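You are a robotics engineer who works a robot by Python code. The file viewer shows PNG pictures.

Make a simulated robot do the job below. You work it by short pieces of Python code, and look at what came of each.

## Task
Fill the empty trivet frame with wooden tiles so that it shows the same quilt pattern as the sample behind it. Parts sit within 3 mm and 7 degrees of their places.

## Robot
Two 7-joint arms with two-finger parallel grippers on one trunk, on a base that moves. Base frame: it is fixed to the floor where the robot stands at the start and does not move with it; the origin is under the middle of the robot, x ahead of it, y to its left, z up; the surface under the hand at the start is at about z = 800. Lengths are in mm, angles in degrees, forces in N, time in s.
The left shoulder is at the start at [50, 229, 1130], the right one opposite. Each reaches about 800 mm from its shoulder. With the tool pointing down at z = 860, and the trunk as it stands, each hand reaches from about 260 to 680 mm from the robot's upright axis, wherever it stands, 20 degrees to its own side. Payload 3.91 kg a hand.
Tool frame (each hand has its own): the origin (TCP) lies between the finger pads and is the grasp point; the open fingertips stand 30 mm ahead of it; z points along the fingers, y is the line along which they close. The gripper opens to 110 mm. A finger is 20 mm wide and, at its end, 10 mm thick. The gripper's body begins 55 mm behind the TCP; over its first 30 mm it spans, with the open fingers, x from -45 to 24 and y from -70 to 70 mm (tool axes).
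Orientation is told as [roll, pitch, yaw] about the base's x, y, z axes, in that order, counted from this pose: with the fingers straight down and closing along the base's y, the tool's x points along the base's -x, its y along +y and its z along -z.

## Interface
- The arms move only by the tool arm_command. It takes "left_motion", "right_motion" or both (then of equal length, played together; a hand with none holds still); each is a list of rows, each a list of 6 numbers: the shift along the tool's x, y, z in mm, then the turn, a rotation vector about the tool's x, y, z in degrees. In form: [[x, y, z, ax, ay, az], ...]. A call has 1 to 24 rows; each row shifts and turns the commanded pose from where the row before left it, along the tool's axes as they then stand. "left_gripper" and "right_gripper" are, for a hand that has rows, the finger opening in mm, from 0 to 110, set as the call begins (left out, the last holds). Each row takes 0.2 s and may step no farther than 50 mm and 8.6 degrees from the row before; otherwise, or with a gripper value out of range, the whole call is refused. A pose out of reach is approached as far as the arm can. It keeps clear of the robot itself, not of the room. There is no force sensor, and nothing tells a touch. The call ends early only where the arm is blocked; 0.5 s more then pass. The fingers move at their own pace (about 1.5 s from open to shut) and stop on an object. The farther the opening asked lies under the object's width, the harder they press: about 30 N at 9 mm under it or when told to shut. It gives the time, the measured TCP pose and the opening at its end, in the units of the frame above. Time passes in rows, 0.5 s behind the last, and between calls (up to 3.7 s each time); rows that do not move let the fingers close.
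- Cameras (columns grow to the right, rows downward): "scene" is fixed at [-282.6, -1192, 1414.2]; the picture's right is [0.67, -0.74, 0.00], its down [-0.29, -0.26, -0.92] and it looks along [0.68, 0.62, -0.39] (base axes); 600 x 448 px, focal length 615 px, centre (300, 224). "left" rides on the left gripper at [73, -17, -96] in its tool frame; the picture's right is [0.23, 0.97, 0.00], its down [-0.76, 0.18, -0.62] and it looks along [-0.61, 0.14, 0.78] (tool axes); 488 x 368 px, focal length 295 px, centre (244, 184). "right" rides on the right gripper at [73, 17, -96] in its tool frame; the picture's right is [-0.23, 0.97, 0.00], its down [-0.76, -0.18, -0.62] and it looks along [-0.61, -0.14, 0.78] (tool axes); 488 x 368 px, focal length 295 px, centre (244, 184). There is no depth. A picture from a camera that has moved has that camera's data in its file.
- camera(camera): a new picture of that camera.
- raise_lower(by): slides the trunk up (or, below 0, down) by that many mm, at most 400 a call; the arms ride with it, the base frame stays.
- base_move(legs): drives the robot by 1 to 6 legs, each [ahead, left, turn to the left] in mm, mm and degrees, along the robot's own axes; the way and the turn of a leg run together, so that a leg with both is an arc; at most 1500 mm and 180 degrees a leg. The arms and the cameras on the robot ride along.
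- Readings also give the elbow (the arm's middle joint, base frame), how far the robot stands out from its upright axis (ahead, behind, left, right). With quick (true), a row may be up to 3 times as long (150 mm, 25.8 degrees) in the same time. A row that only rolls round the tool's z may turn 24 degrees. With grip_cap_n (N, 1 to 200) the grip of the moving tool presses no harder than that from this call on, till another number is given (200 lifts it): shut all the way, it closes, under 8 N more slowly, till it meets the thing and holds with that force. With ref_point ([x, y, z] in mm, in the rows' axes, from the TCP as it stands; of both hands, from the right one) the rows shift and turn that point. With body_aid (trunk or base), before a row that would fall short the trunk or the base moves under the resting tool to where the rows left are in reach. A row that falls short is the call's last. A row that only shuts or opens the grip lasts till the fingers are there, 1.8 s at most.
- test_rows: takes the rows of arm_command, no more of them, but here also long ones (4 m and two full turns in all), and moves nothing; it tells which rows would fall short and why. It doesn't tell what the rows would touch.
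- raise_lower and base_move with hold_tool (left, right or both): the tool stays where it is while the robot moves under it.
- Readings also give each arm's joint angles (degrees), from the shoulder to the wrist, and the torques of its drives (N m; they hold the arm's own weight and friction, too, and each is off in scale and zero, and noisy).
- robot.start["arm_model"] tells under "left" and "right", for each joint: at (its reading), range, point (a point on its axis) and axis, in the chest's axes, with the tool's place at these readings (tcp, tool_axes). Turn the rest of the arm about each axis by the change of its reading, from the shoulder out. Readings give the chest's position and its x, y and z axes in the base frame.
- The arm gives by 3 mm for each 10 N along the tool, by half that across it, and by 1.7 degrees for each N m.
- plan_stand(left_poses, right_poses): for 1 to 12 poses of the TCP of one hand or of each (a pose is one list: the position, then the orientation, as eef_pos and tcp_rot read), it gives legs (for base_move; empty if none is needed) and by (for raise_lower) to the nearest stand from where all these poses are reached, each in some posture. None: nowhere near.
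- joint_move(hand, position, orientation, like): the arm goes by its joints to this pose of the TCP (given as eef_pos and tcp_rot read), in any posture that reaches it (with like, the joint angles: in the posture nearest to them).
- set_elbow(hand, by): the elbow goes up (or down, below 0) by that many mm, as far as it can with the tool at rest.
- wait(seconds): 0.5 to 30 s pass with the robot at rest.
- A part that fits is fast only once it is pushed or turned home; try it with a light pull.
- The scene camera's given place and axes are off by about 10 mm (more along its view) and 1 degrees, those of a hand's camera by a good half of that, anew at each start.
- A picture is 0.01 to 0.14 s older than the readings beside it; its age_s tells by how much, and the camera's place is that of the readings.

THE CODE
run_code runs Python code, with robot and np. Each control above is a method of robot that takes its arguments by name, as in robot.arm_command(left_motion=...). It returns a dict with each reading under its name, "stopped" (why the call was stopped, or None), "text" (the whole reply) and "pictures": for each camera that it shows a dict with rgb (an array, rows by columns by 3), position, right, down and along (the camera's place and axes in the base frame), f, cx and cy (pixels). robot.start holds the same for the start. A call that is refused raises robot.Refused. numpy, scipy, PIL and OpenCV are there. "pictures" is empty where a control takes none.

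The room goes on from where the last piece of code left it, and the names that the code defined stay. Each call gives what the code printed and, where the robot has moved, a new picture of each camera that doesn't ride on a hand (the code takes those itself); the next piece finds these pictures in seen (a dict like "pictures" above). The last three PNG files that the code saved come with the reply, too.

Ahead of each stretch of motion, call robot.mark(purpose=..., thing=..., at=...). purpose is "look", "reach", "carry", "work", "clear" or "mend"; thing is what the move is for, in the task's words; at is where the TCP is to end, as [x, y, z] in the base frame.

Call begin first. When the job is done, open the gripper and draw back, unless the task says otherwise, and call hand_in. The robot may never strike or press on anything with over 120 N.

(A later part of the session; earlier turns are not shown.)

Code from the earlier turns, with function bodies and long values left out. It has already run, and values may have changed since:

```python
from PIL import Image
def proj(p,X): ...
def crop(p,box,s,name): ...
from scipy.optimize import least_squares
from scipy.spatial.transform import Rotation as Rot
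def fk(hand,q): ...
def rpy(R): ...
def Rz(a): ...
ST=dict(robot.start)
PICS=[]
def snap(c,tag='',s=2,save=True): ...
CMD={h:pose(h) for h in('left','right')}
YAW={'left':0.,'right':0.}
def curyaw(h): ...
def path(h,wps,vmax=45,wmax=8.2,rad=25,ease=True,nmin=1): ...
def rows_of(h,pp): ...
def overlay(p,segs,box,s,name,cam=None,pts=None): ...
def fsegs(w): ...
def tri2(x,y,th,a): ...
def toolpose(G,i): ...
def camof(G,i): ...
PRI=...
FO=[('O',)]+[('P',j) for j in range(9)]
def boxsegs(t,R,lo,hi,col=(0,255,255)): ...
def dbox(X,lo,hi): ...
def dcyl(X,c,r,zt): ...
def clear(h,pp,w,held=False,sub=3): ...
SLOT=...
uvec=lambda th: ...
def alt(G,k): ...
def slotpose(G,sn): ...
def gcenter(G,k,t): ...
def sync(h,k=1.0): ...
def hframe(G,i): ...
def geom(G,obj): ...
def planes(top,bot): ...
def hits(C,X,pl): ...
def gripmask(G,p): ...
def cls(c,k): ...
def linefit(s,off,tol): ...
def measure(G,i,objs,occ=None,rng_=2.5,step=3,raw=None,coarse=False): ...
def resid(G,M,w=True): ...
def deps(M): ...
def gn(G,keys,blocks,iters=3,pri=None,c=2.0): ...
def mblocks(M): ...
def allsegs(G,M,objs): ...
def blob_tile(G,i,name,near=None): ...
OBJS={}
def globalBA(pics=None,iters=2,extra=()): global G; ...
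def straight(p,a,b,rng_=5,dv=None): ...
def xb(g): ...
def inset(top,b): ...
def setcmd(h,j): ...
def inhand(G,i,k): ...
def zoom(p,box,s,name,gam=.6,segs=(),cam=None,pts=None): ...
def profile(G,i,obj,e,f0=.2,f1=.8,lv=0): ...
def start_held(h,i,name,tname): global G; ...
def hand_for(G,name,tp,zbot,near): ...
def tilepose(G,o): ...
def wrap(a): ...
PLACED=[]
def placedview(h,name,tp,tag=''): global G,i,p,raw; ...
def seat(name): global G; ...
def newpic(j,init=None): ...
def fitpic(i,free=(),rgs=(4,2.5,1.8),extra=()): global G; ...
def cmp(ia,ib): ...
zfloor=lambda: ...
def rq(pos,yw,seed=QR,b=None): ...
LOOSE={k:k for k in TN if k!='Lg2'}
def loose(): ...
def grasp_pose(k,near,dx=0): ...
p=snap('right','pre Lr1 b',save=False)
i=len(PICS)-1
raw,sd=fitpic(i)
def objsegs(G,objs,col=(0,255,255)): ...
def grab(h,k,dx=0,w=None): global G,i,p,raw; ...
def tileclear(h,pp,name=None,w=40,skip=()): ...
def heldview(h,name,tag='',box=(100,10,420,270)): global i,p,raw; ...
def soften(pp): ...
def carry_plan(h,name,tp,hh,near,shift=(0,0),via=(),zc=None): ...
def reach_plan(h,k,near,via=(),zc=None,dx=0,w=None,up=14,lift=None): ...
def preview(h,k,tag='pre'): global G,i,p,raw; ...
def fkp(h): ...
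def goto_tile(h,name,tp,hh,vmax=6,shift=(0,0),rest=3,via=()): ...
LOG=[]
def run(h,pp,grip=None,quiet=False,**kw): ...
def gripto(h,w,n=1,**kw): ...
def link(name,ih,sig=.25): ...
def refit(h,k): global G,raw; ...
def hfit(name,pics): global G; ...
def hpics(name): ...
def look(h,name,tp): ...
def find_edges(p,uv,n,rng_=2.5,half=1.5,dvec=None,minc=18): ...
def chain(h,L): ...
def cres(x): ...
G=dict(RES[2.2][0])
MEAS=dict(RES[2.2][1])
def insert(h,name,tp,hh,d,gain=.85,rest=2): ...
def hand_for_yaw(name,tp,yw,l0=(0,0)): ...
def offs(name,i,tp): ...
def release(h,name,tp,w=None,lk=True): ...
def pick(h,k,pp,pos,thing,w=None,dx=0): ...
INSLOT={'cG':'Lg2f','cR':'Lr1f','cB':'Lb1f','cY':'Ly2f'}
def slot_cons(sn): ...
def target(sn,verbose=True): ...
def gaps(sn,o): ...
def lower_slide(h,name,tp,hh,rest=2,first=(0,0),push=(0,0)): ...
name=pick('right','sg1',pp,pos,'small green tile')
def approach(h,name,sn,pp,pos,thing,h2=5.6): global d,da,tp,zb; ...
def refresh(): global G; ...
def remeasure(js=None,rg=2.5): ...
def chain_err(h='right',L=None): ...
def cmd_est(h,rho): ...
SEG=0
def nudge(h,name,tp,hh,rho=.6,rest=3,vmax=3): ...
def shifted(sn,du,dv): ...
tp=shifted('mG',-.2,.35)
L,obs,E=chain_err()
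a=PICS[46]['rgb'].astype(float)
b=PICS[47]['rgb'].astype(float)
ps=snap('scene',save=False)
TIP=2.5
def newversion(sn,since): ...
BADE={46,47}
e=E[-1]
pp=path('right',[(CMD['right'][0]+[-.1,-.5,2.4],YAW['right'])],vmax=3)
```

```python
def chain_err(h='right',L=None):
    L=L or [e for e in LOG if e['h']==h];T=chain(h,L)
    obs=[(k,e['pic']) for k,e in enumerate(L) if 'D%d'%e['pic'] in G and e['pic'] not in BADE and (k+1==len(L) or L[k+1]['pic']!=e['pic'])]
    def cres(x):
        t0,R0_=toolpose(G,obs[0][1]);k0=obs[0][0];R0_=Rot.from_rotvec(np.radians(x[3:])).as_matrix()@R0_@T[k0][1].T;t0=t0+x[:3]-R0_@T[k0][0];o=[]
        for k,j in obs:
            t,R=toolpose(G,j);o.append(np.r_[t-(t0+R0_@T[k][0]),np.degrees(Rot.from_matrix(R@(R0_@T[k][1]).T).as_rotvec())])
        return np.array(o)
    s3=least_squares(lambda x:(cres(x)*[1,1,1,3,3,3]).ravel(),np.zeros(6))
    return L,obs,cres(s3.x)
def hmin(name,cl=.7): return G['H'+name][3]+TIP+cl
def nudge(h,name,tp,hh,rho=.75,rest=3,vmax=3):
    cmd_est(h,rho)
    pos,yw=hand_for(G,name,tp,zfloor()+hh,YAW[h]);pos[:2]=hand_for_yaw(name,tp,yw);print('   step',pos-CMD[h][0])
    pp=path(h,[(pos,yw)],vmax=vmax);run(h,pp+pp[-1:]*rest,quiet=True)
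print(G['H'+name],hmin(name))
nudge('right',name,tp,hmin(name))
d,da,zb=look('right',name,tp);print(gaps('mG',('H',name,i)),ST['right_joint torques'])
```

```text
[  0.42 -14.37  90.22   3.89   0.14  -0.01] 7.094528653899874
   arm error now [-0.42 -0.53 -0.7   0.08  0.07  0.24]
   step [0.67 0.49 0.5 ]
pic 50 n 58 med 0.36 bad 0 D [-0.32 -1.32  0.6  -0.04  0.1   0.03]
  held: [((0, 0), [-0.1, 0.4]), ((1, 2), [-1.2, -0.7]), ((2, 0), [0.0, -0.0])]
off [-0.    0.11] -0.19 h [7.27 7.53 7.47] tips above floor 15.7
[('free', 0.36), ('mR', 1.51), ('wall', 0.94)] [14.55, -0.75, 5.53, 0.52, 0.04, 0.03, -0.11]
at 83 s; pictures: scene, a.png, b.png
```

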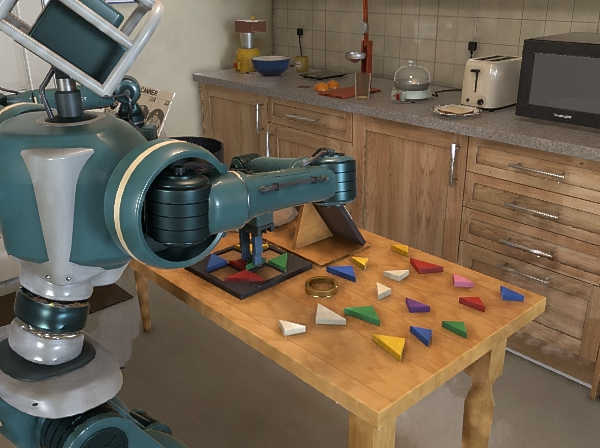

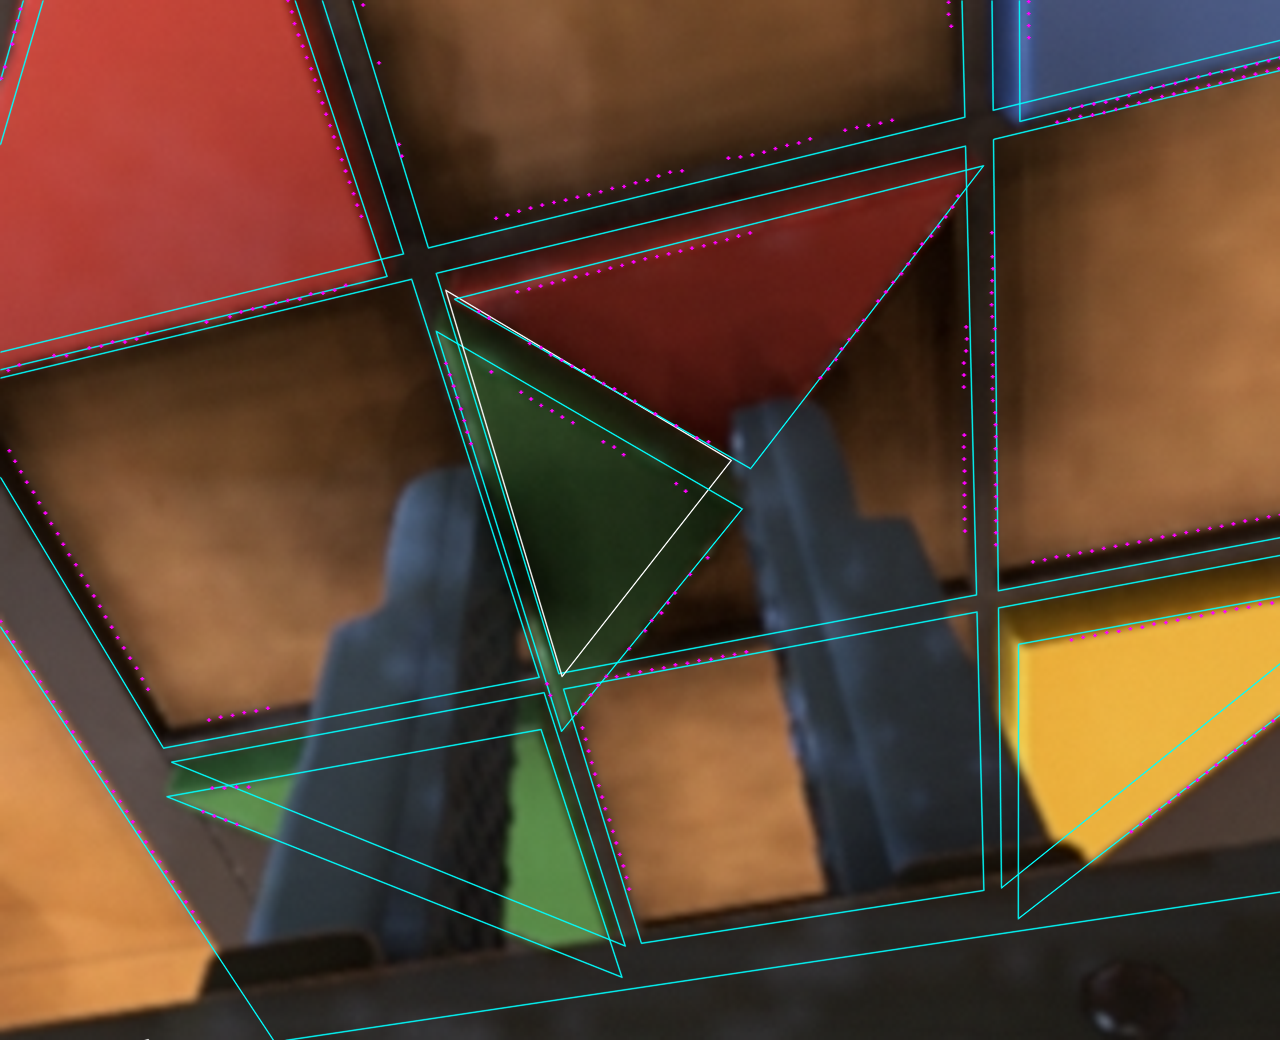

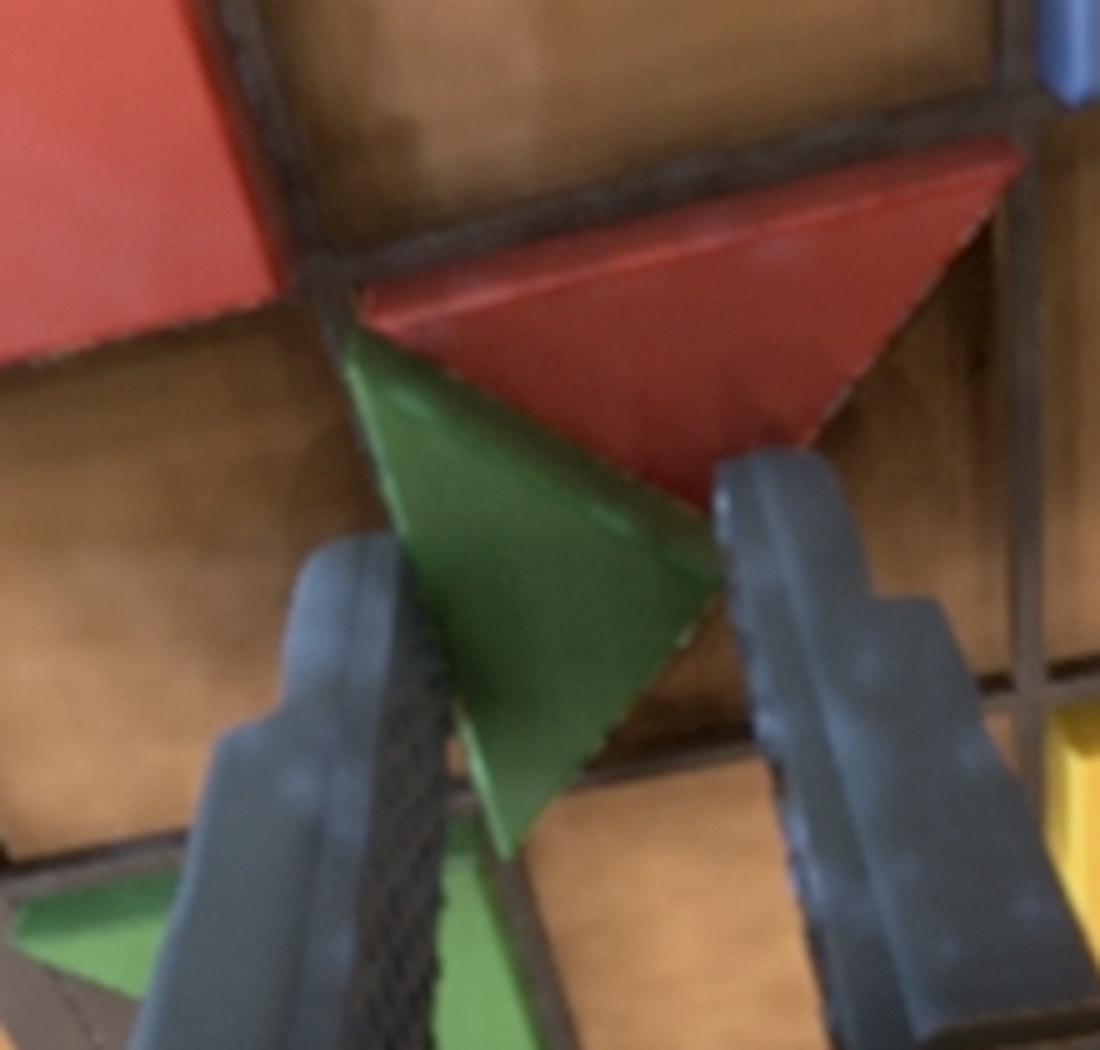

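```python
robot.mark(purpose='clear',thing='small green tile',at=[float(x) for x in CMD['right'][0]+[0,0,25]])
release('right',name,tp,lk=False);INSLOT['mG']=name[:-1]+'f';print(gaps('mG',PLACED[-1]))
ps=snap('scene',save=False);crop(ps,(215,225,305,290),12,'c.png');i-=0
```

```text
right t 83.2 [567.9, -258.2, 852.4] [0.1, 0.0, -4.3] w 34.1 q [84.7, 7.4, -98.9, 87.0, -94.8, 80.0, -95.2] el [499.6, -546.3, 1095.6]
pic 51 n 58 med 0.45 bad 2 D [-0.23 -1.23  0.66 -0.07  0.13  0.04]
hand moved [-0.01  0.09  0.06] free fit [ 0.01  0.17  0.13  1.45  0.1  -0.67] sd [0.61 0.41 0.39 0.74 2.29 1.56] h [1.75 1.49 1.09]
pic 51 n 58 med 0.61 bad 4 D [-0.23 -1.21  0.67 -0.08  0.14  0.04]
pic 51 n 58 med 0.57 bad 1 D [-0.23 -1.23  0.66 -0.07  0.13  0.04]
  seated fit [ 0.8  -0.02] -0.15 [((0, 0), [0.3, 0.2]), ((1, 2), [0.9, 0.9]), ((2, 0), [0.1, 0.1])]
[('free', -0.17), ('mR', 2.18), ('wall', 0.89)]
at 83 s; pictures: scene, a.png, b.png, c.png
```

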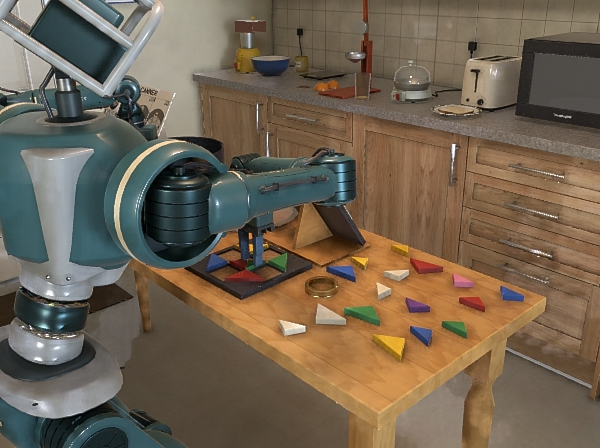

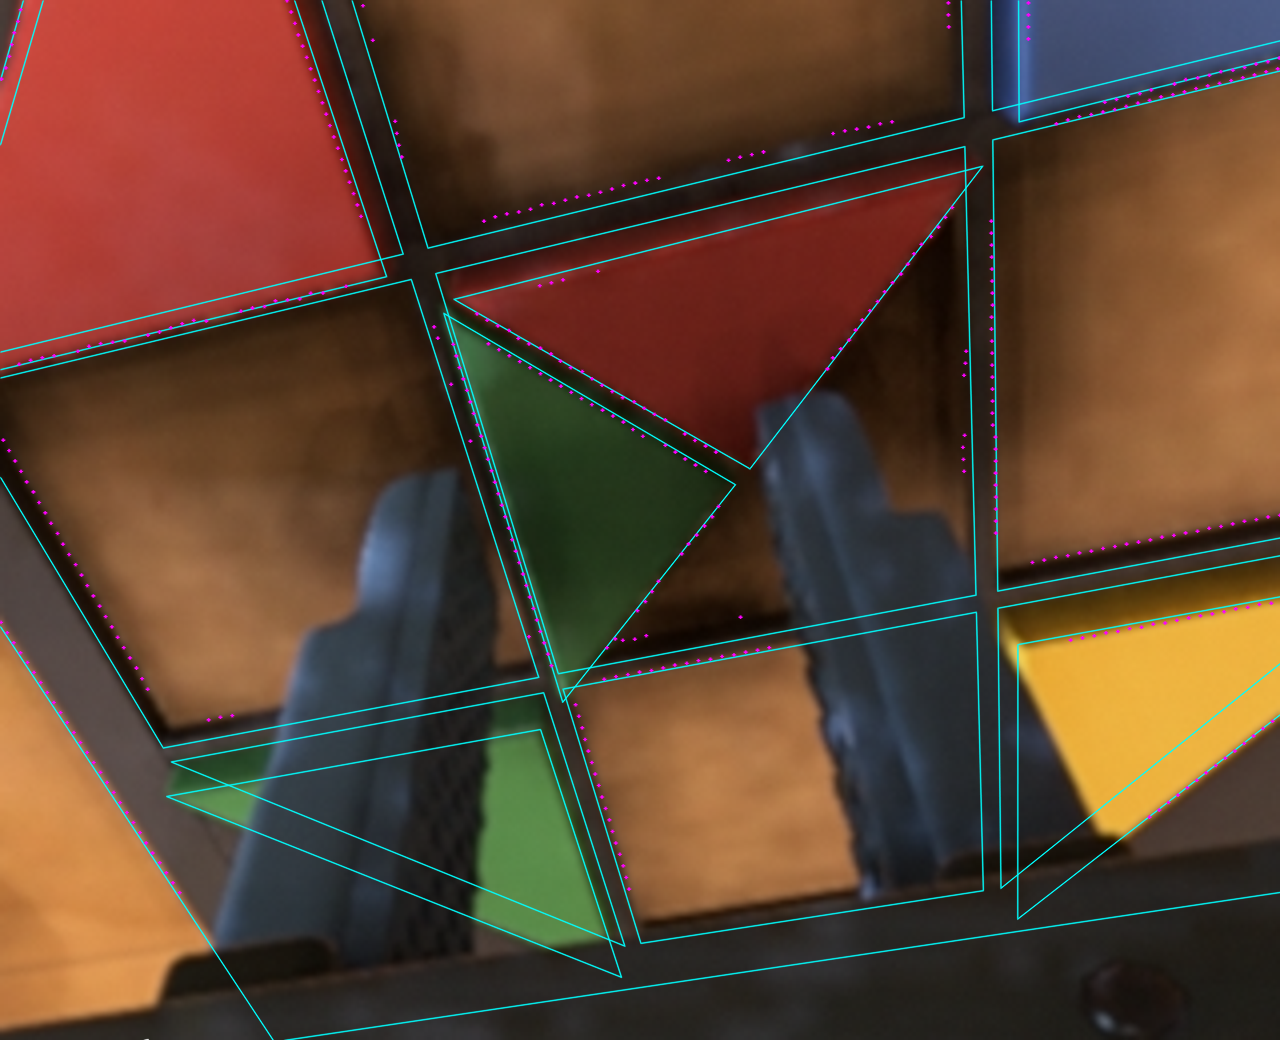

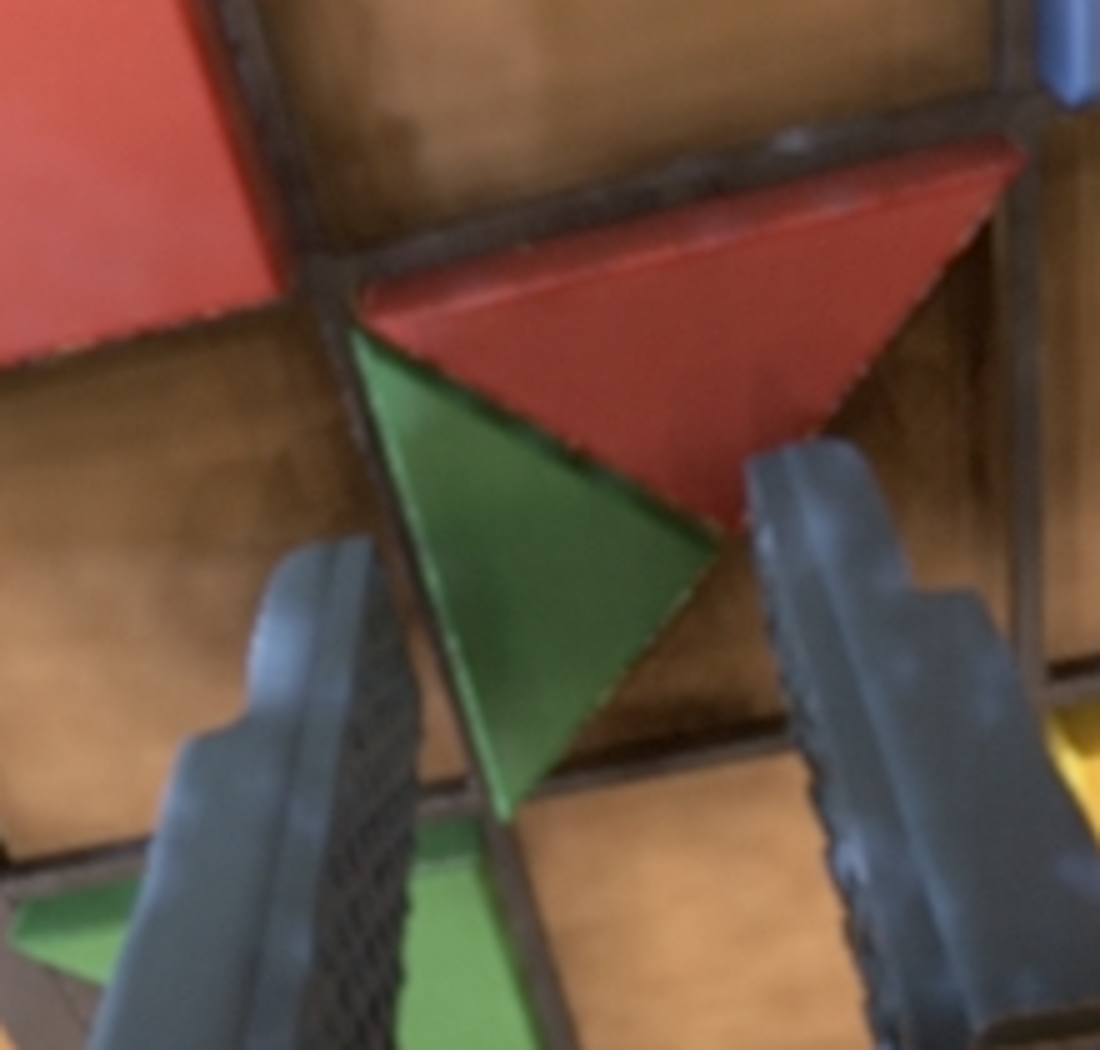

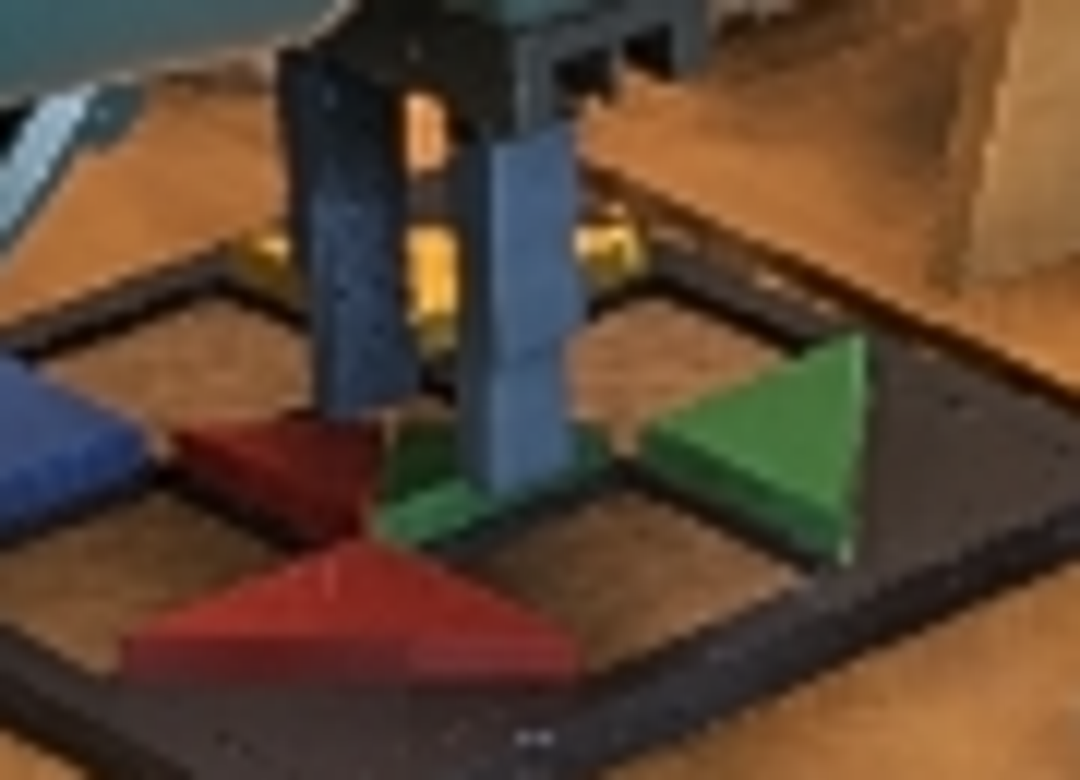

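```python
DG=2.3
def grab(h,k,dx=0,w=None):
    global p,i,raw,G
    cmd_est(h,.35)
    pos,yw=grasp_pose(k,YAW[h],dx);a=alt(G,k)
    run(h,path(h,[(pos,yw)],vmax=9),grip=w,quiet=True)
    p=snap(h,'at '+k,save=False);i=len(PICS)-1;newpic(i);OBJS[i]=FO+PLACED+loose();fitpic(i,rgs=(4,2.5));q=inhand(G,i,k);MEAS.pop(i);BADE.add(i);print('  before closing',q)
    if q[3]<DG-1.1 or q[3]>DG+1.3:
        pp=path(h,[(CMD[h][0]-[0,0,.8*(DG-q[3])],YAW[h])]);run(h,pp*4,grip=0,grip_cap_n=10)
    else: gripto(h,0,grip_cap_n=10)
    p=snap(h,'held '+k,save=False);i=len(PICS)-1;newpic(i);name=k+'h'
    for kk,v in list(LOOSE.items()):
        if v==k: LOOSE.pop(kk)
    o,blk=start_held(h,i,name,k);PRI['H'+name][1][2]=.15;OBJS[i]=FO+PLACED+loose()+[o]
    raw,sd=fitpic(i,['H'+name],extra=[blk]);cmd_est(h,.2)
    print('H',G['H'+name],'sd',sd['H'+name],[(m[2:4],np.round(resid(G,[m],False),1).tolist()) for m in MEAS[i] if m[1]==o])
    overlay(p,objsegs(G,OBJS[i]),(100,20,400,260),3,'a.png',camof(G,i),raw)
    return name
def cmd_est(h,rho):
    setcmd(h,i)
    L=[e for e in LOG if e['h']==h and e['t']>=SEGT]
    if len([e for e in L if 'D%d'%e['pic'] in G and e['pic'] not in BADE])<6: return
    L,obs,E=chain_err(h,L[-26:])
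    if obs[-1][1]!=i or len(obs)<5: return
    e=E[-1]*(1-rho);CMD[h]=(CMD[h][0]-e[:3],Rot.from_rotvec(-np.radians(e[3:])).as_matrix()@CMD[h][1]);YAW[h]=curyaw(h)[0]
    print('   arm error now',E[-1])
SEGT=0
i=51;cmd_est('right',.2)
pp,pos,yw=reach_plan('right','sb1',-116)
name=pick('right','sb1',pp,pos,'small blue tile')
if name:
    tp=shifted('mB',.1,-.35);pp,pos,yw=carry_plan('right',name,tp,9.5,-184,shift=-uvec(tp[2])*5)
    print(robot.test_rows(right_motion=rows_of('right',pp))['text'])
```

```text
arm error now [-0.33 -0.3  -0.13  0.09  0.19  0.02]
rows 17 yaw -4 -> -116 {'sample': 63, 'wedge': 107, 'rings': 26, 'lid': 155, 'pot': 355} tile gaps [ 4. 14. 25. 26. 26. 26. 26. 26. 26. 26. 25. 25. 27. 26. 26. 26. 26. 26. 32. 32. 32. 32. 32. 31. 31. 31. 31. 31. 31. 29. 27. 22. 17. 14. 12.]
  at grasp {'sample': 253, 'wedge': 354, 'rings': 175, 'lid': 506, 'pot': 746} 12.4
   every row is in reach
right t 87.0 [585.5, -704.6, 853.1] [0.2, -0.2, -115.6] w 39.1 q [82.1, 70.2, -96.1, 95.3, -94.2, 76.8, -38.7] el [314.9, -815.2, 1113.1]
  err [ 0.7 -0.4 -0.2] [-0.27 -0.09 -0.05]
pic 53 n 16 med 0.58 bad 2 D [ 0.01  0.74 -0.16  0.    0.04 -0.08]
  in hand [  0.63 -15.11  90.9  -11.64] [((0, 0), [0.4, -0.2]), ((1, 2), [0.3, 0.1]), ((2, 0), [0.4, -0.1])]
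   arm error now [ 0.85  0.43 -0.19 -0.24 -0.06 -0.12]
pic 54 n 18 med 0.72 bad 0 D [-0.19  0.96  1.05 -0.05 -0.01 -0.17]
  before closing [  0.62 -14.01  90.32   1.84]
right t 89.5 [584.9, -704.5, 839.0] [-0.1, 0.2, -114.6] w 28.4 q [83.3, 69.6, -99.8, 94.6, -93.6, 74.2, -39.8] el [317.0, -812.7, 1112.0]
pic 55 n 20 med 0.51 bad 0 D [-0.19  0.82  0.71 -0.05 -0.   -0.07]
   arm error now [ 0.03  0.34  0.31  0.09 -0.02  0.04]
H [  0.82 -14.42  90.     1.9   -0.04  -0.16] sd [0.19 0.08 0.13 0.18 0.38 0.28] [((0, 0), [0.1, -0.1]), ((1, 2), [0.1, -0.1]), ((2, 0), [-0.0, 0.1])]
rows 16 yaw -115 -> -184 {'sample': 24, 'wedge': 71, 'rings': 32, 'lid': 147, 'pot': 329} tile gaps [17. 16. 20. 19. 28. 28. 28. 28. 28. 28. 28. 28. 28. 22. 22. 22. 22. 22. 22. 20. 20. 20. 20. 20. 20. 20. 20. 16. 12.  7.  3.  4.  4.]
every row is in reach
at 90 s; pictures: scene, a.png
```

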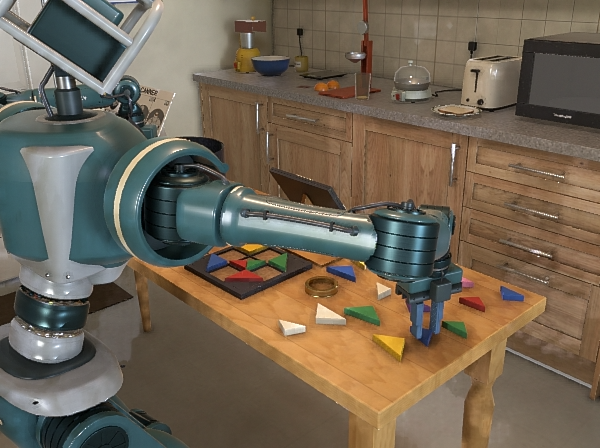

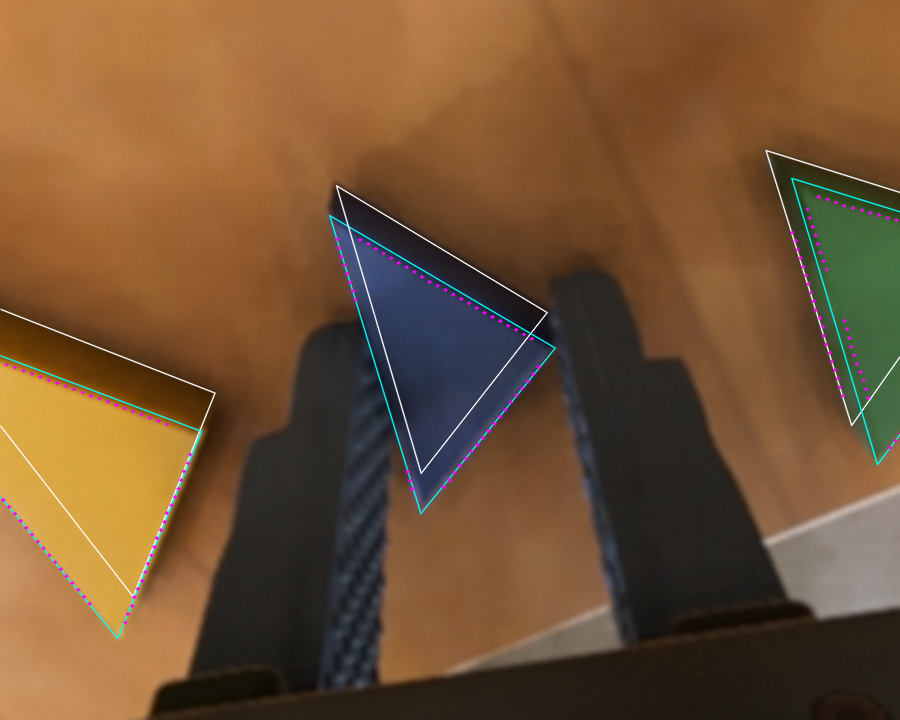

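```python
def look(h,name,tp):
    heldview(h,name);hfit(name,hpics(name));setcmd(h,i);return offs(name,i,tp)
def approach(h,name,sn,pp,thing,cl=1.1):
    global d,da,zb
    robot.mark(purpose='carry',thing=thing,at=[float(x) for x in hand_for(G,name,tp,zfloor()+hmin(name),pp[-1][3])[0]])
    run(h,pp+pp[-1:]*2)
    d,da,zb=look(h,name,tp)
    if np.linalg.norm(d)>10 or np.ptp(zb)>2: print('CHECK');return
    refresh();print('  slot',[(k,round(float(g_),2)) for k,g_ in gapsat(sn,tp)])
    nudge(h,name,tp,hmin(name,cl),rho=.3)
    d,da,zb=look(h,name,tp);print(gaps(sn,('H',name,i)),ST[h+'_joint torques'])
def gapsat(sn,t):
    W=tri2(*t,alt(G,SLOT[sn][3]));return [(k,float(d-(W@n).max())) for n,d,k,e in slot_cons(sn)]
pp,pos,yw=carry_plan('right',name,tp,9.5,-184,shift=-uvec(tp[2])*5,via=[([552,-380,880],-160)])
approach('right',name,'mB',pp,'small blue tile')
```

```text
rows 16 yaw -115 -> -184 {'sample': 43, 'wedge': 71, 'rings': 32, 'lid': 147, 'pot': 329} tile gaps [17. 16. 21. 19. 28. 28. 28. 28. 28. 28. 28. 28. 28. 23. 22. 22. 22. 22. 22. 20. 20. 20. 20. 20. 20. 20. 20. 16. 13.  7.  3.  4.  4.]
right t 93.2 [572.3, -225.9, 856.3] [-0.1, 0.0, 176.3] w 28.4 q [81.1, 1.4, -94.8, 80.1, -97.9, 83.5, 83.2] el [499.5, -518.8, 1078.5]
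  err [ 0.8 -0.6 -0.7] [ 0.1  -0.01  0.18]
pic 56 n 66 med 0.61 bad 4 D [-0.8  -0.31 -0.22  0.09 -0.02 -0.01]
  held: [((0, 0), [0.3, -0.3]), ((1, 2), [0.8, 0.9]), ((1, 1), [1.7, 1.5]), ((2, 0), [0.1, 0.1])]
off [0.61 4.14] 0.23 h [8.78 8.65 8.59] tips above floor 18.7
  slot [('mR', 0.36), ('free', 0.26), ('wall', 0.93)]
   arm error now [-0.02 -0.77 -0.72  0.21 -0.03  0.18]
   step [-0.68 -4.57 -3.53]
pic 57 n 68 med 0.52 bad 2 D [ 0.74 -0.99  0.36  0.09 -0.01 -0.06]
  held: [((0, 0), [0.6, -0.0]), ((1, 2), [0.3, 0.5]), ((1, 1), [0.9, 0.8]), ((2, 0), [0.4, 0.3])]
off [-0.18 -0.45] 0.34 h [4.97 4.94 4.76] tips above floor 14.8
[('mR', -0.23), ('free', -0.03), ('wall', 1.22)] [15.02, -1.09, 5.86, 0.76, 0.07, 0.1, -0.13]
at 95 s; pictures: scene, a.png, b.png
```

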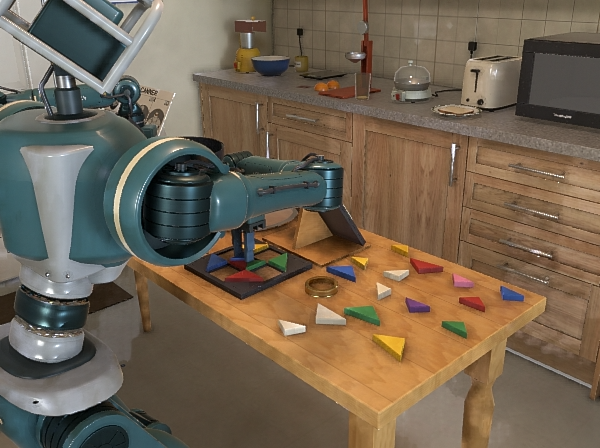

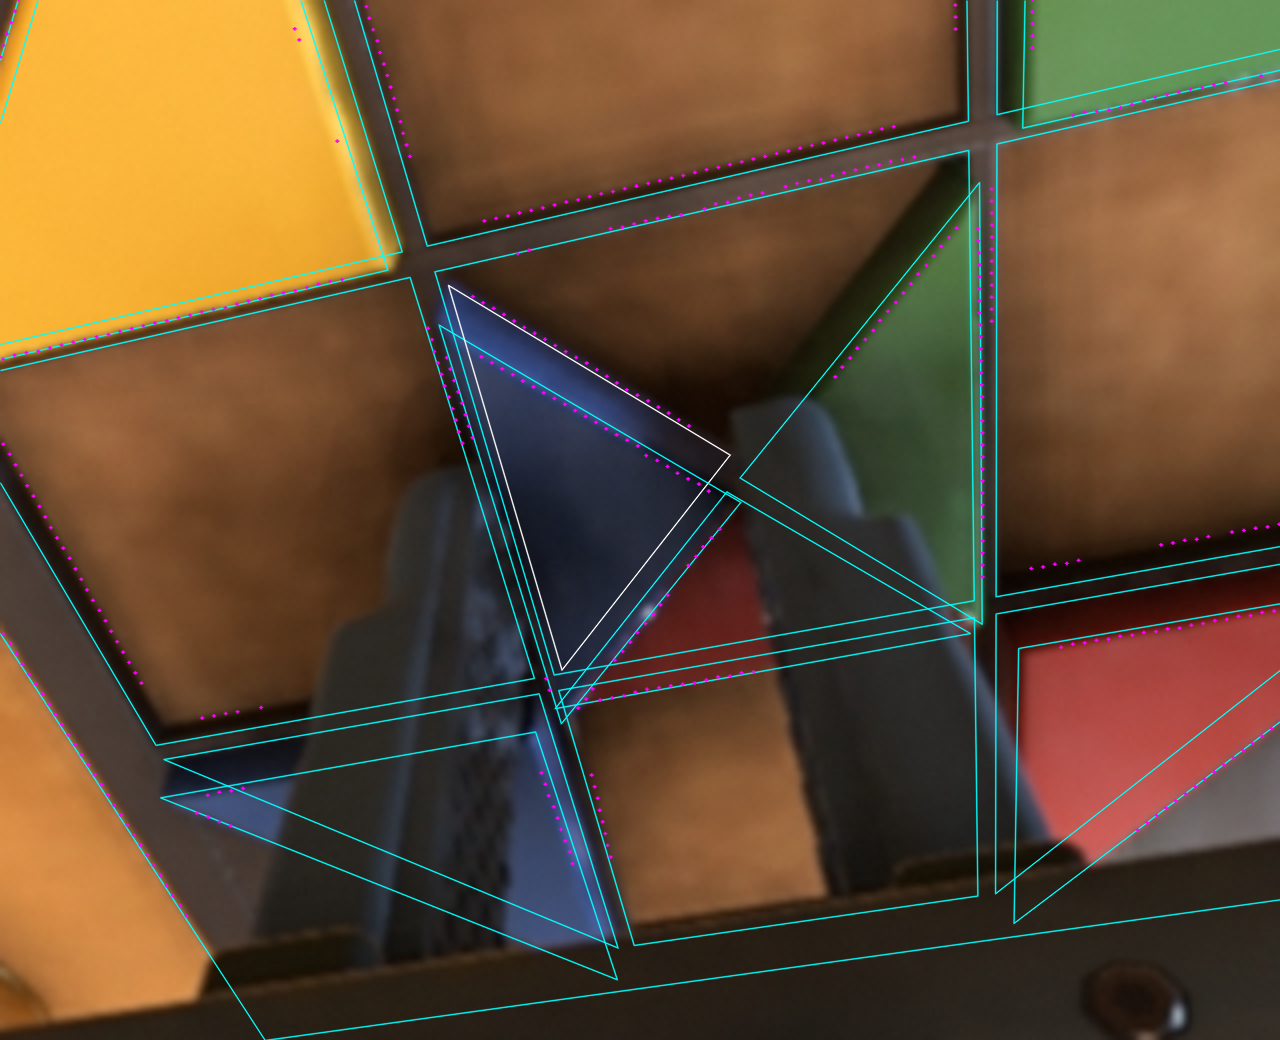

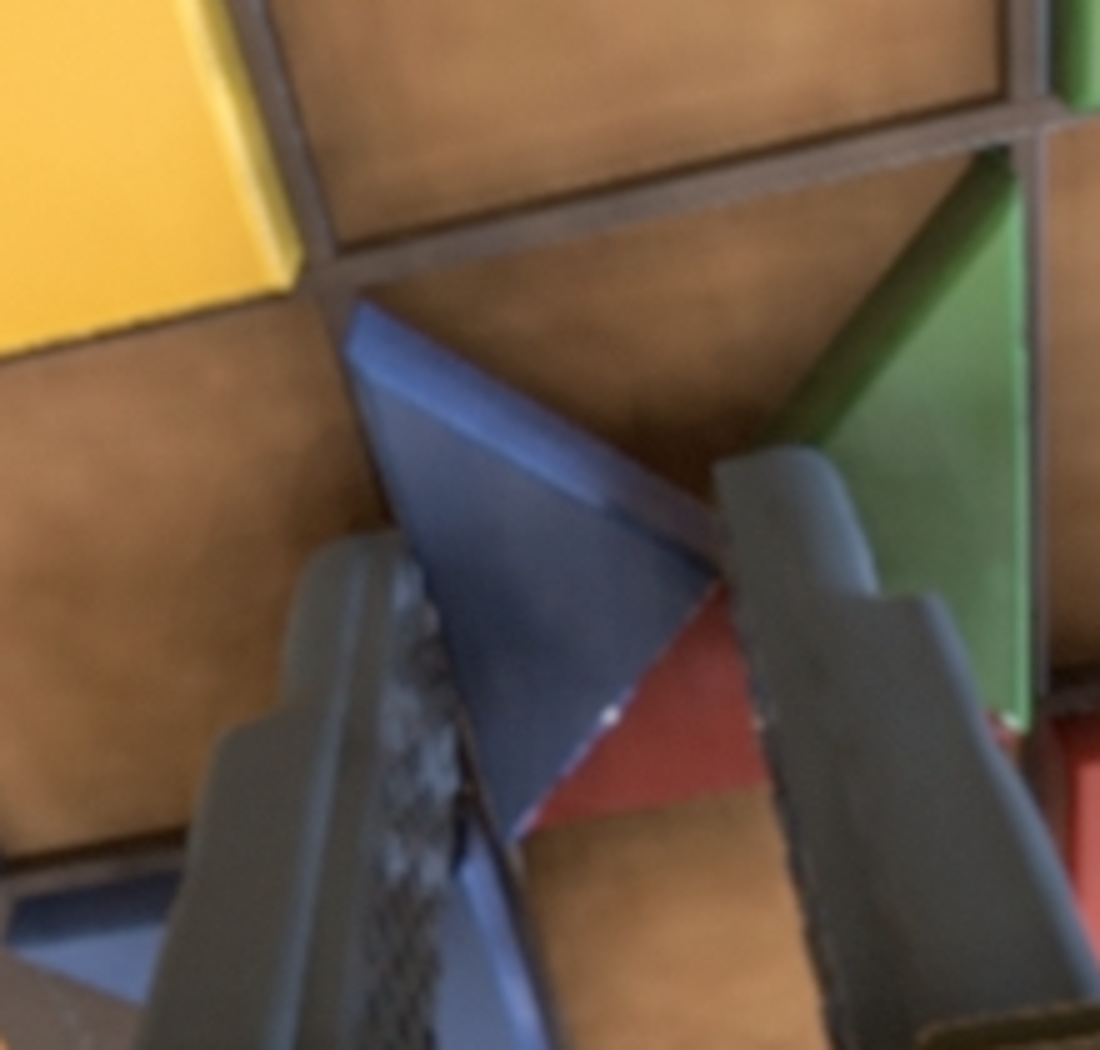

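```python
def finish(h,name,sn,thing):
    robot.mark(purpose='clear',thing=thing,at=[float(x) for x in CMD[h][0]+[0,0,25]])
    release(h,name,tp,lk=False);INSLOT[sn]=name[:-1]+'f';refresh();print(sn,gaps(sn,PLACED[-1]));cmd_est(h,.2)
finish('right',name,'mB','small blue tile')
t=G['Tsy1'];pos,yw=grasp_pose('sy1',-289);print(pos,yw)
for dx in(0,-4,4):
    q,_=grasp_pose('sy1',-289,dx)
    for dz in(0,14,35,60): print(dx,dz,q,clear('right',[np.r_[q+[0,0,dz],yw,0,0]],40)['sample'])
```

```text
right t 95.1 [569.9, -229.7, 851.8] [0.0, 0.0, 175.9] w 34.3 q [80.8, 2.3, -95.1, 81.0, -98.3, 83.1, 83.8] el [496.6, -518.9, 1079.4]
pic 58 n 62 med 0.49 bad 2 D [ 0.67 -0.95  0.39  0.14 -0.02 -0.04]
hand moved [0.03 0.05 0.03] free fit [ 0.38 -0.08 -0.12 -0.04  0.25  1.91] sd [0.6  0.41 0.43 0.74 2.29 1.56] h [ 0.94 -0.09 -0.98]
pic 58 n 64 med 0.57 bad 5 D [ 0.66 -0.92  0.39  0.12 -0.03 -0.03]
pic 58 n 62 med 0.61 bad 2 D [ 0.66 -0.94  0.39  0.13 -0.03 -0.04]
  seated fit [ 0.43 -0.67] 0.28 [((0, 0), [0.1, -0.1]), ((1, 2), [0.6, 0.6]), ((2, 0), [-0.1, 0.2])]
mB [('mR', 0.16), ('free', -0.63), ('wall', 1.43)]
   arm error now [-0.25 -0.55 -0.97  0.2  -0.01 -0.16]
[ 755.71 -430.08  839.31] -289.4168190023614
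0 0 [ 755.71 -430.08  839.31] 2
0 14 [ 755.71 -430.08  839.31] 0
0 35 [ 755.71 -430.08  839.31] 0
0 60 [ 755.71 -430.08  839.31] -1
-4 0 [ 754.38 -433.85  839.31] 6
-4 14 [ 754.38 -433.85  839.31] 4
-4 35 [ 754.38 -433.85  839.31] 1
-4 60 [ 754.38 -433.85  839.31] 1
4 0 [ 757.04 -426.31  839.31] -1
4 14 [ 757.04 -426.31  839.31] -1
4 35 [ 757.04 -426.31  839.31] -4
4 60 [ 757.04 -426.31  839.31] -4
at 95 s; pictures: scene, a.png, b.png
```

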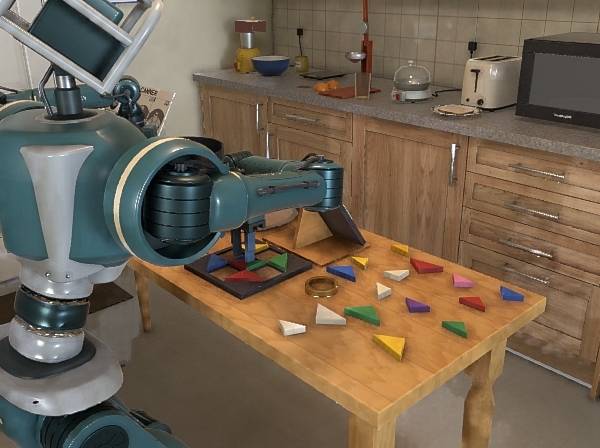

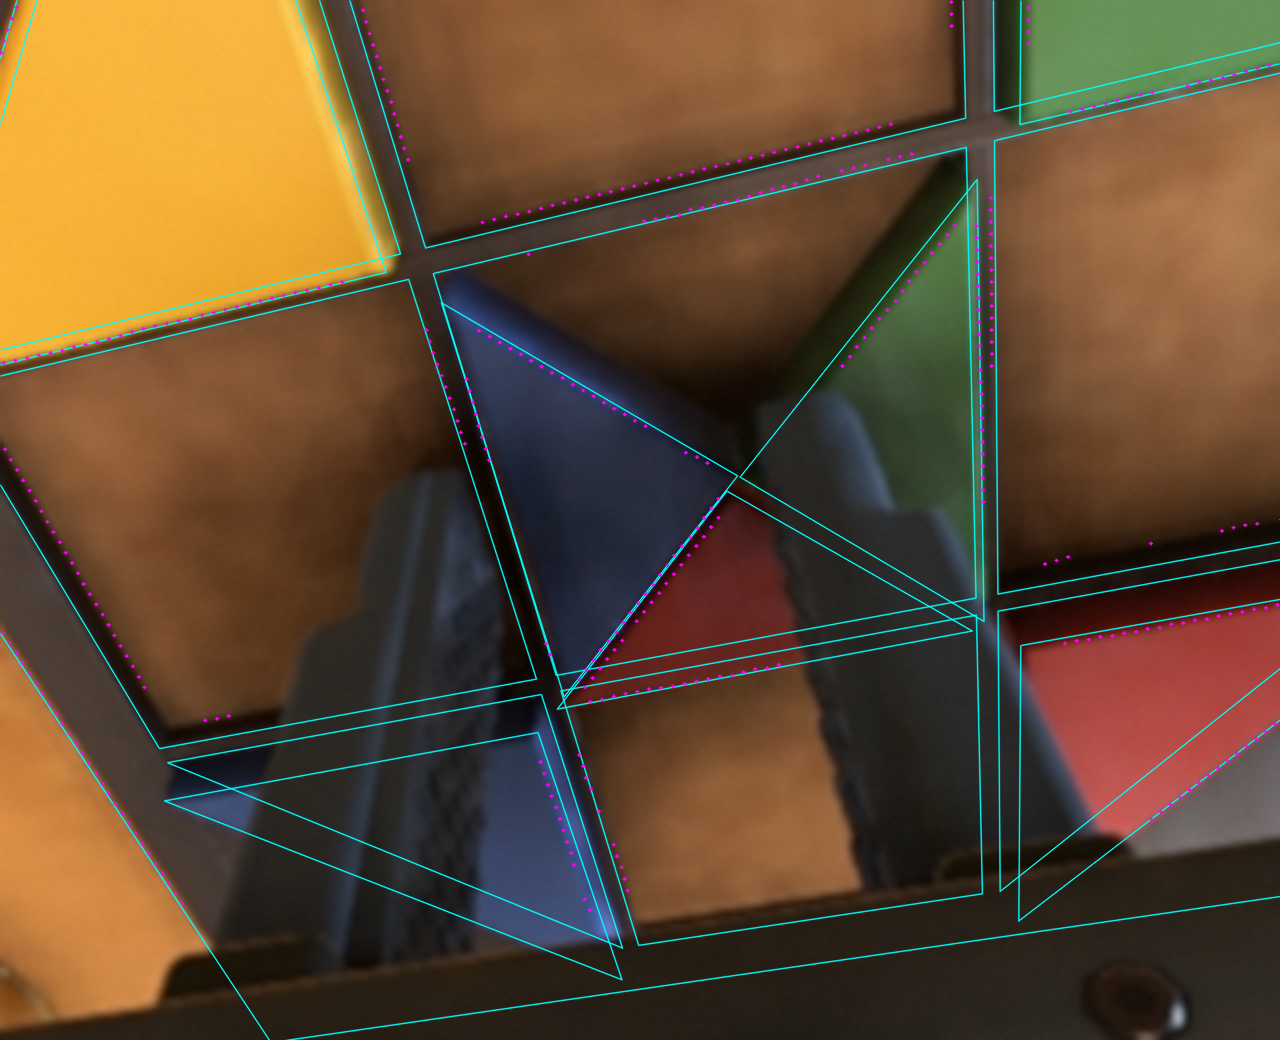

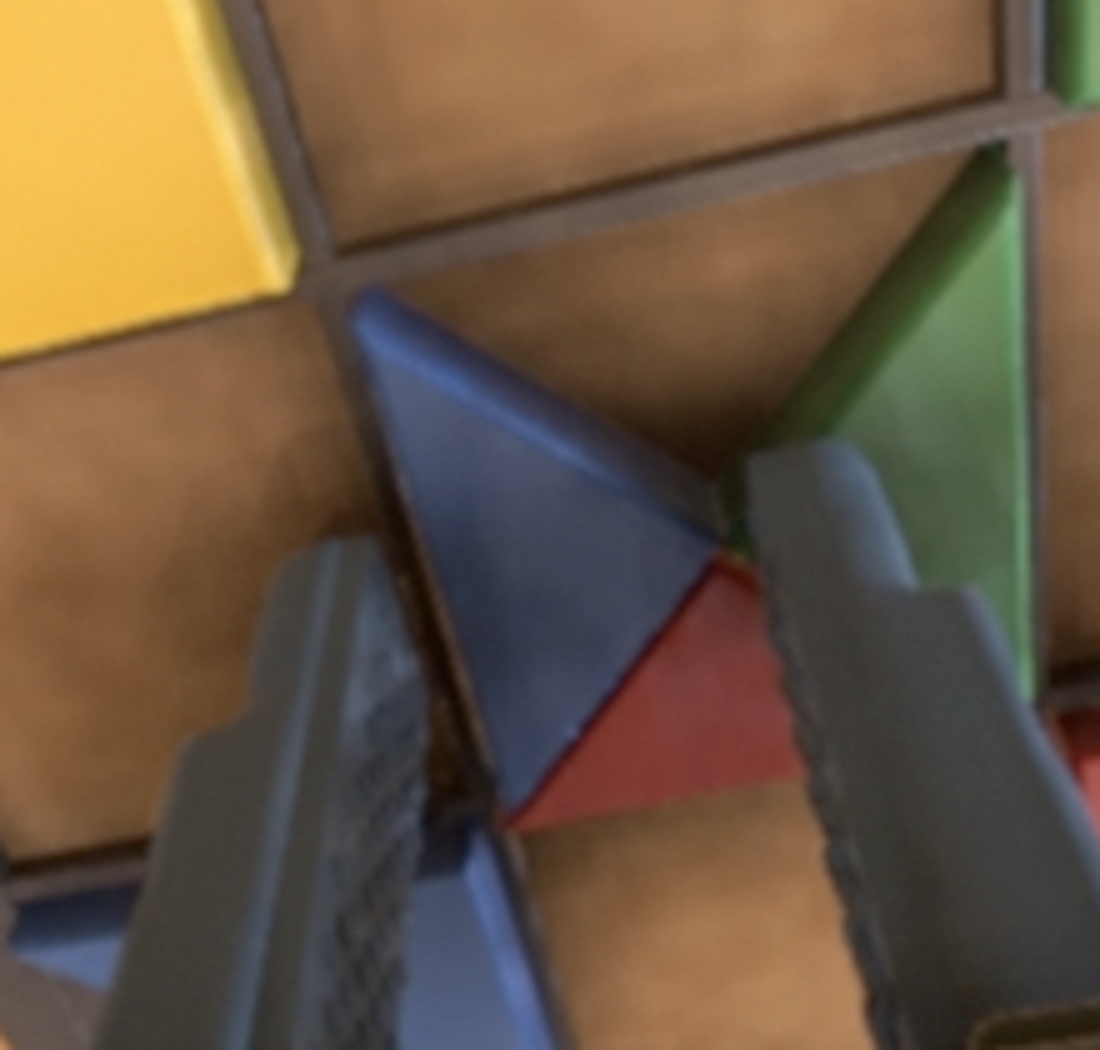

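```python
sc_ids=[j for j,q in enumerate(PICS) if q['cam']=='scene'];print(sc_ids)
c6=camof(G,6)
def bodyview(j,t,R,name,s=7):
    u,v=proj(c6,t+R@[0,0,-90]);box=(int(u-55),int(v-60),int(u+45),int(v+70))
    a=overlay(PICS[j],boxsegs(t,R,(-45,-62,-85),(24,62,-55))+boxsegs(t,R,(-22,-58,-100),(22,58,-55),(255,255,0)),box,s,None,c6);b=overlay(PICS[j],[],box,s,None)
    Image.fromarray((255*(np.concatenate([a,b],1)/255.)**.7).astype(np.uint8)).save(name)
ps=snap('scene',save=False)
bodyview(len(PICS)-1,*toolpose(G,58),'a.png')
bodyview(52,*toolpose(G,51),'b.png')
bodyview(6,*toolpose(G,1),'c.png')
```

```text
[4, 6, 8, 48, 52]
at 95 s; pictures: a.png, b.png, c.png
```

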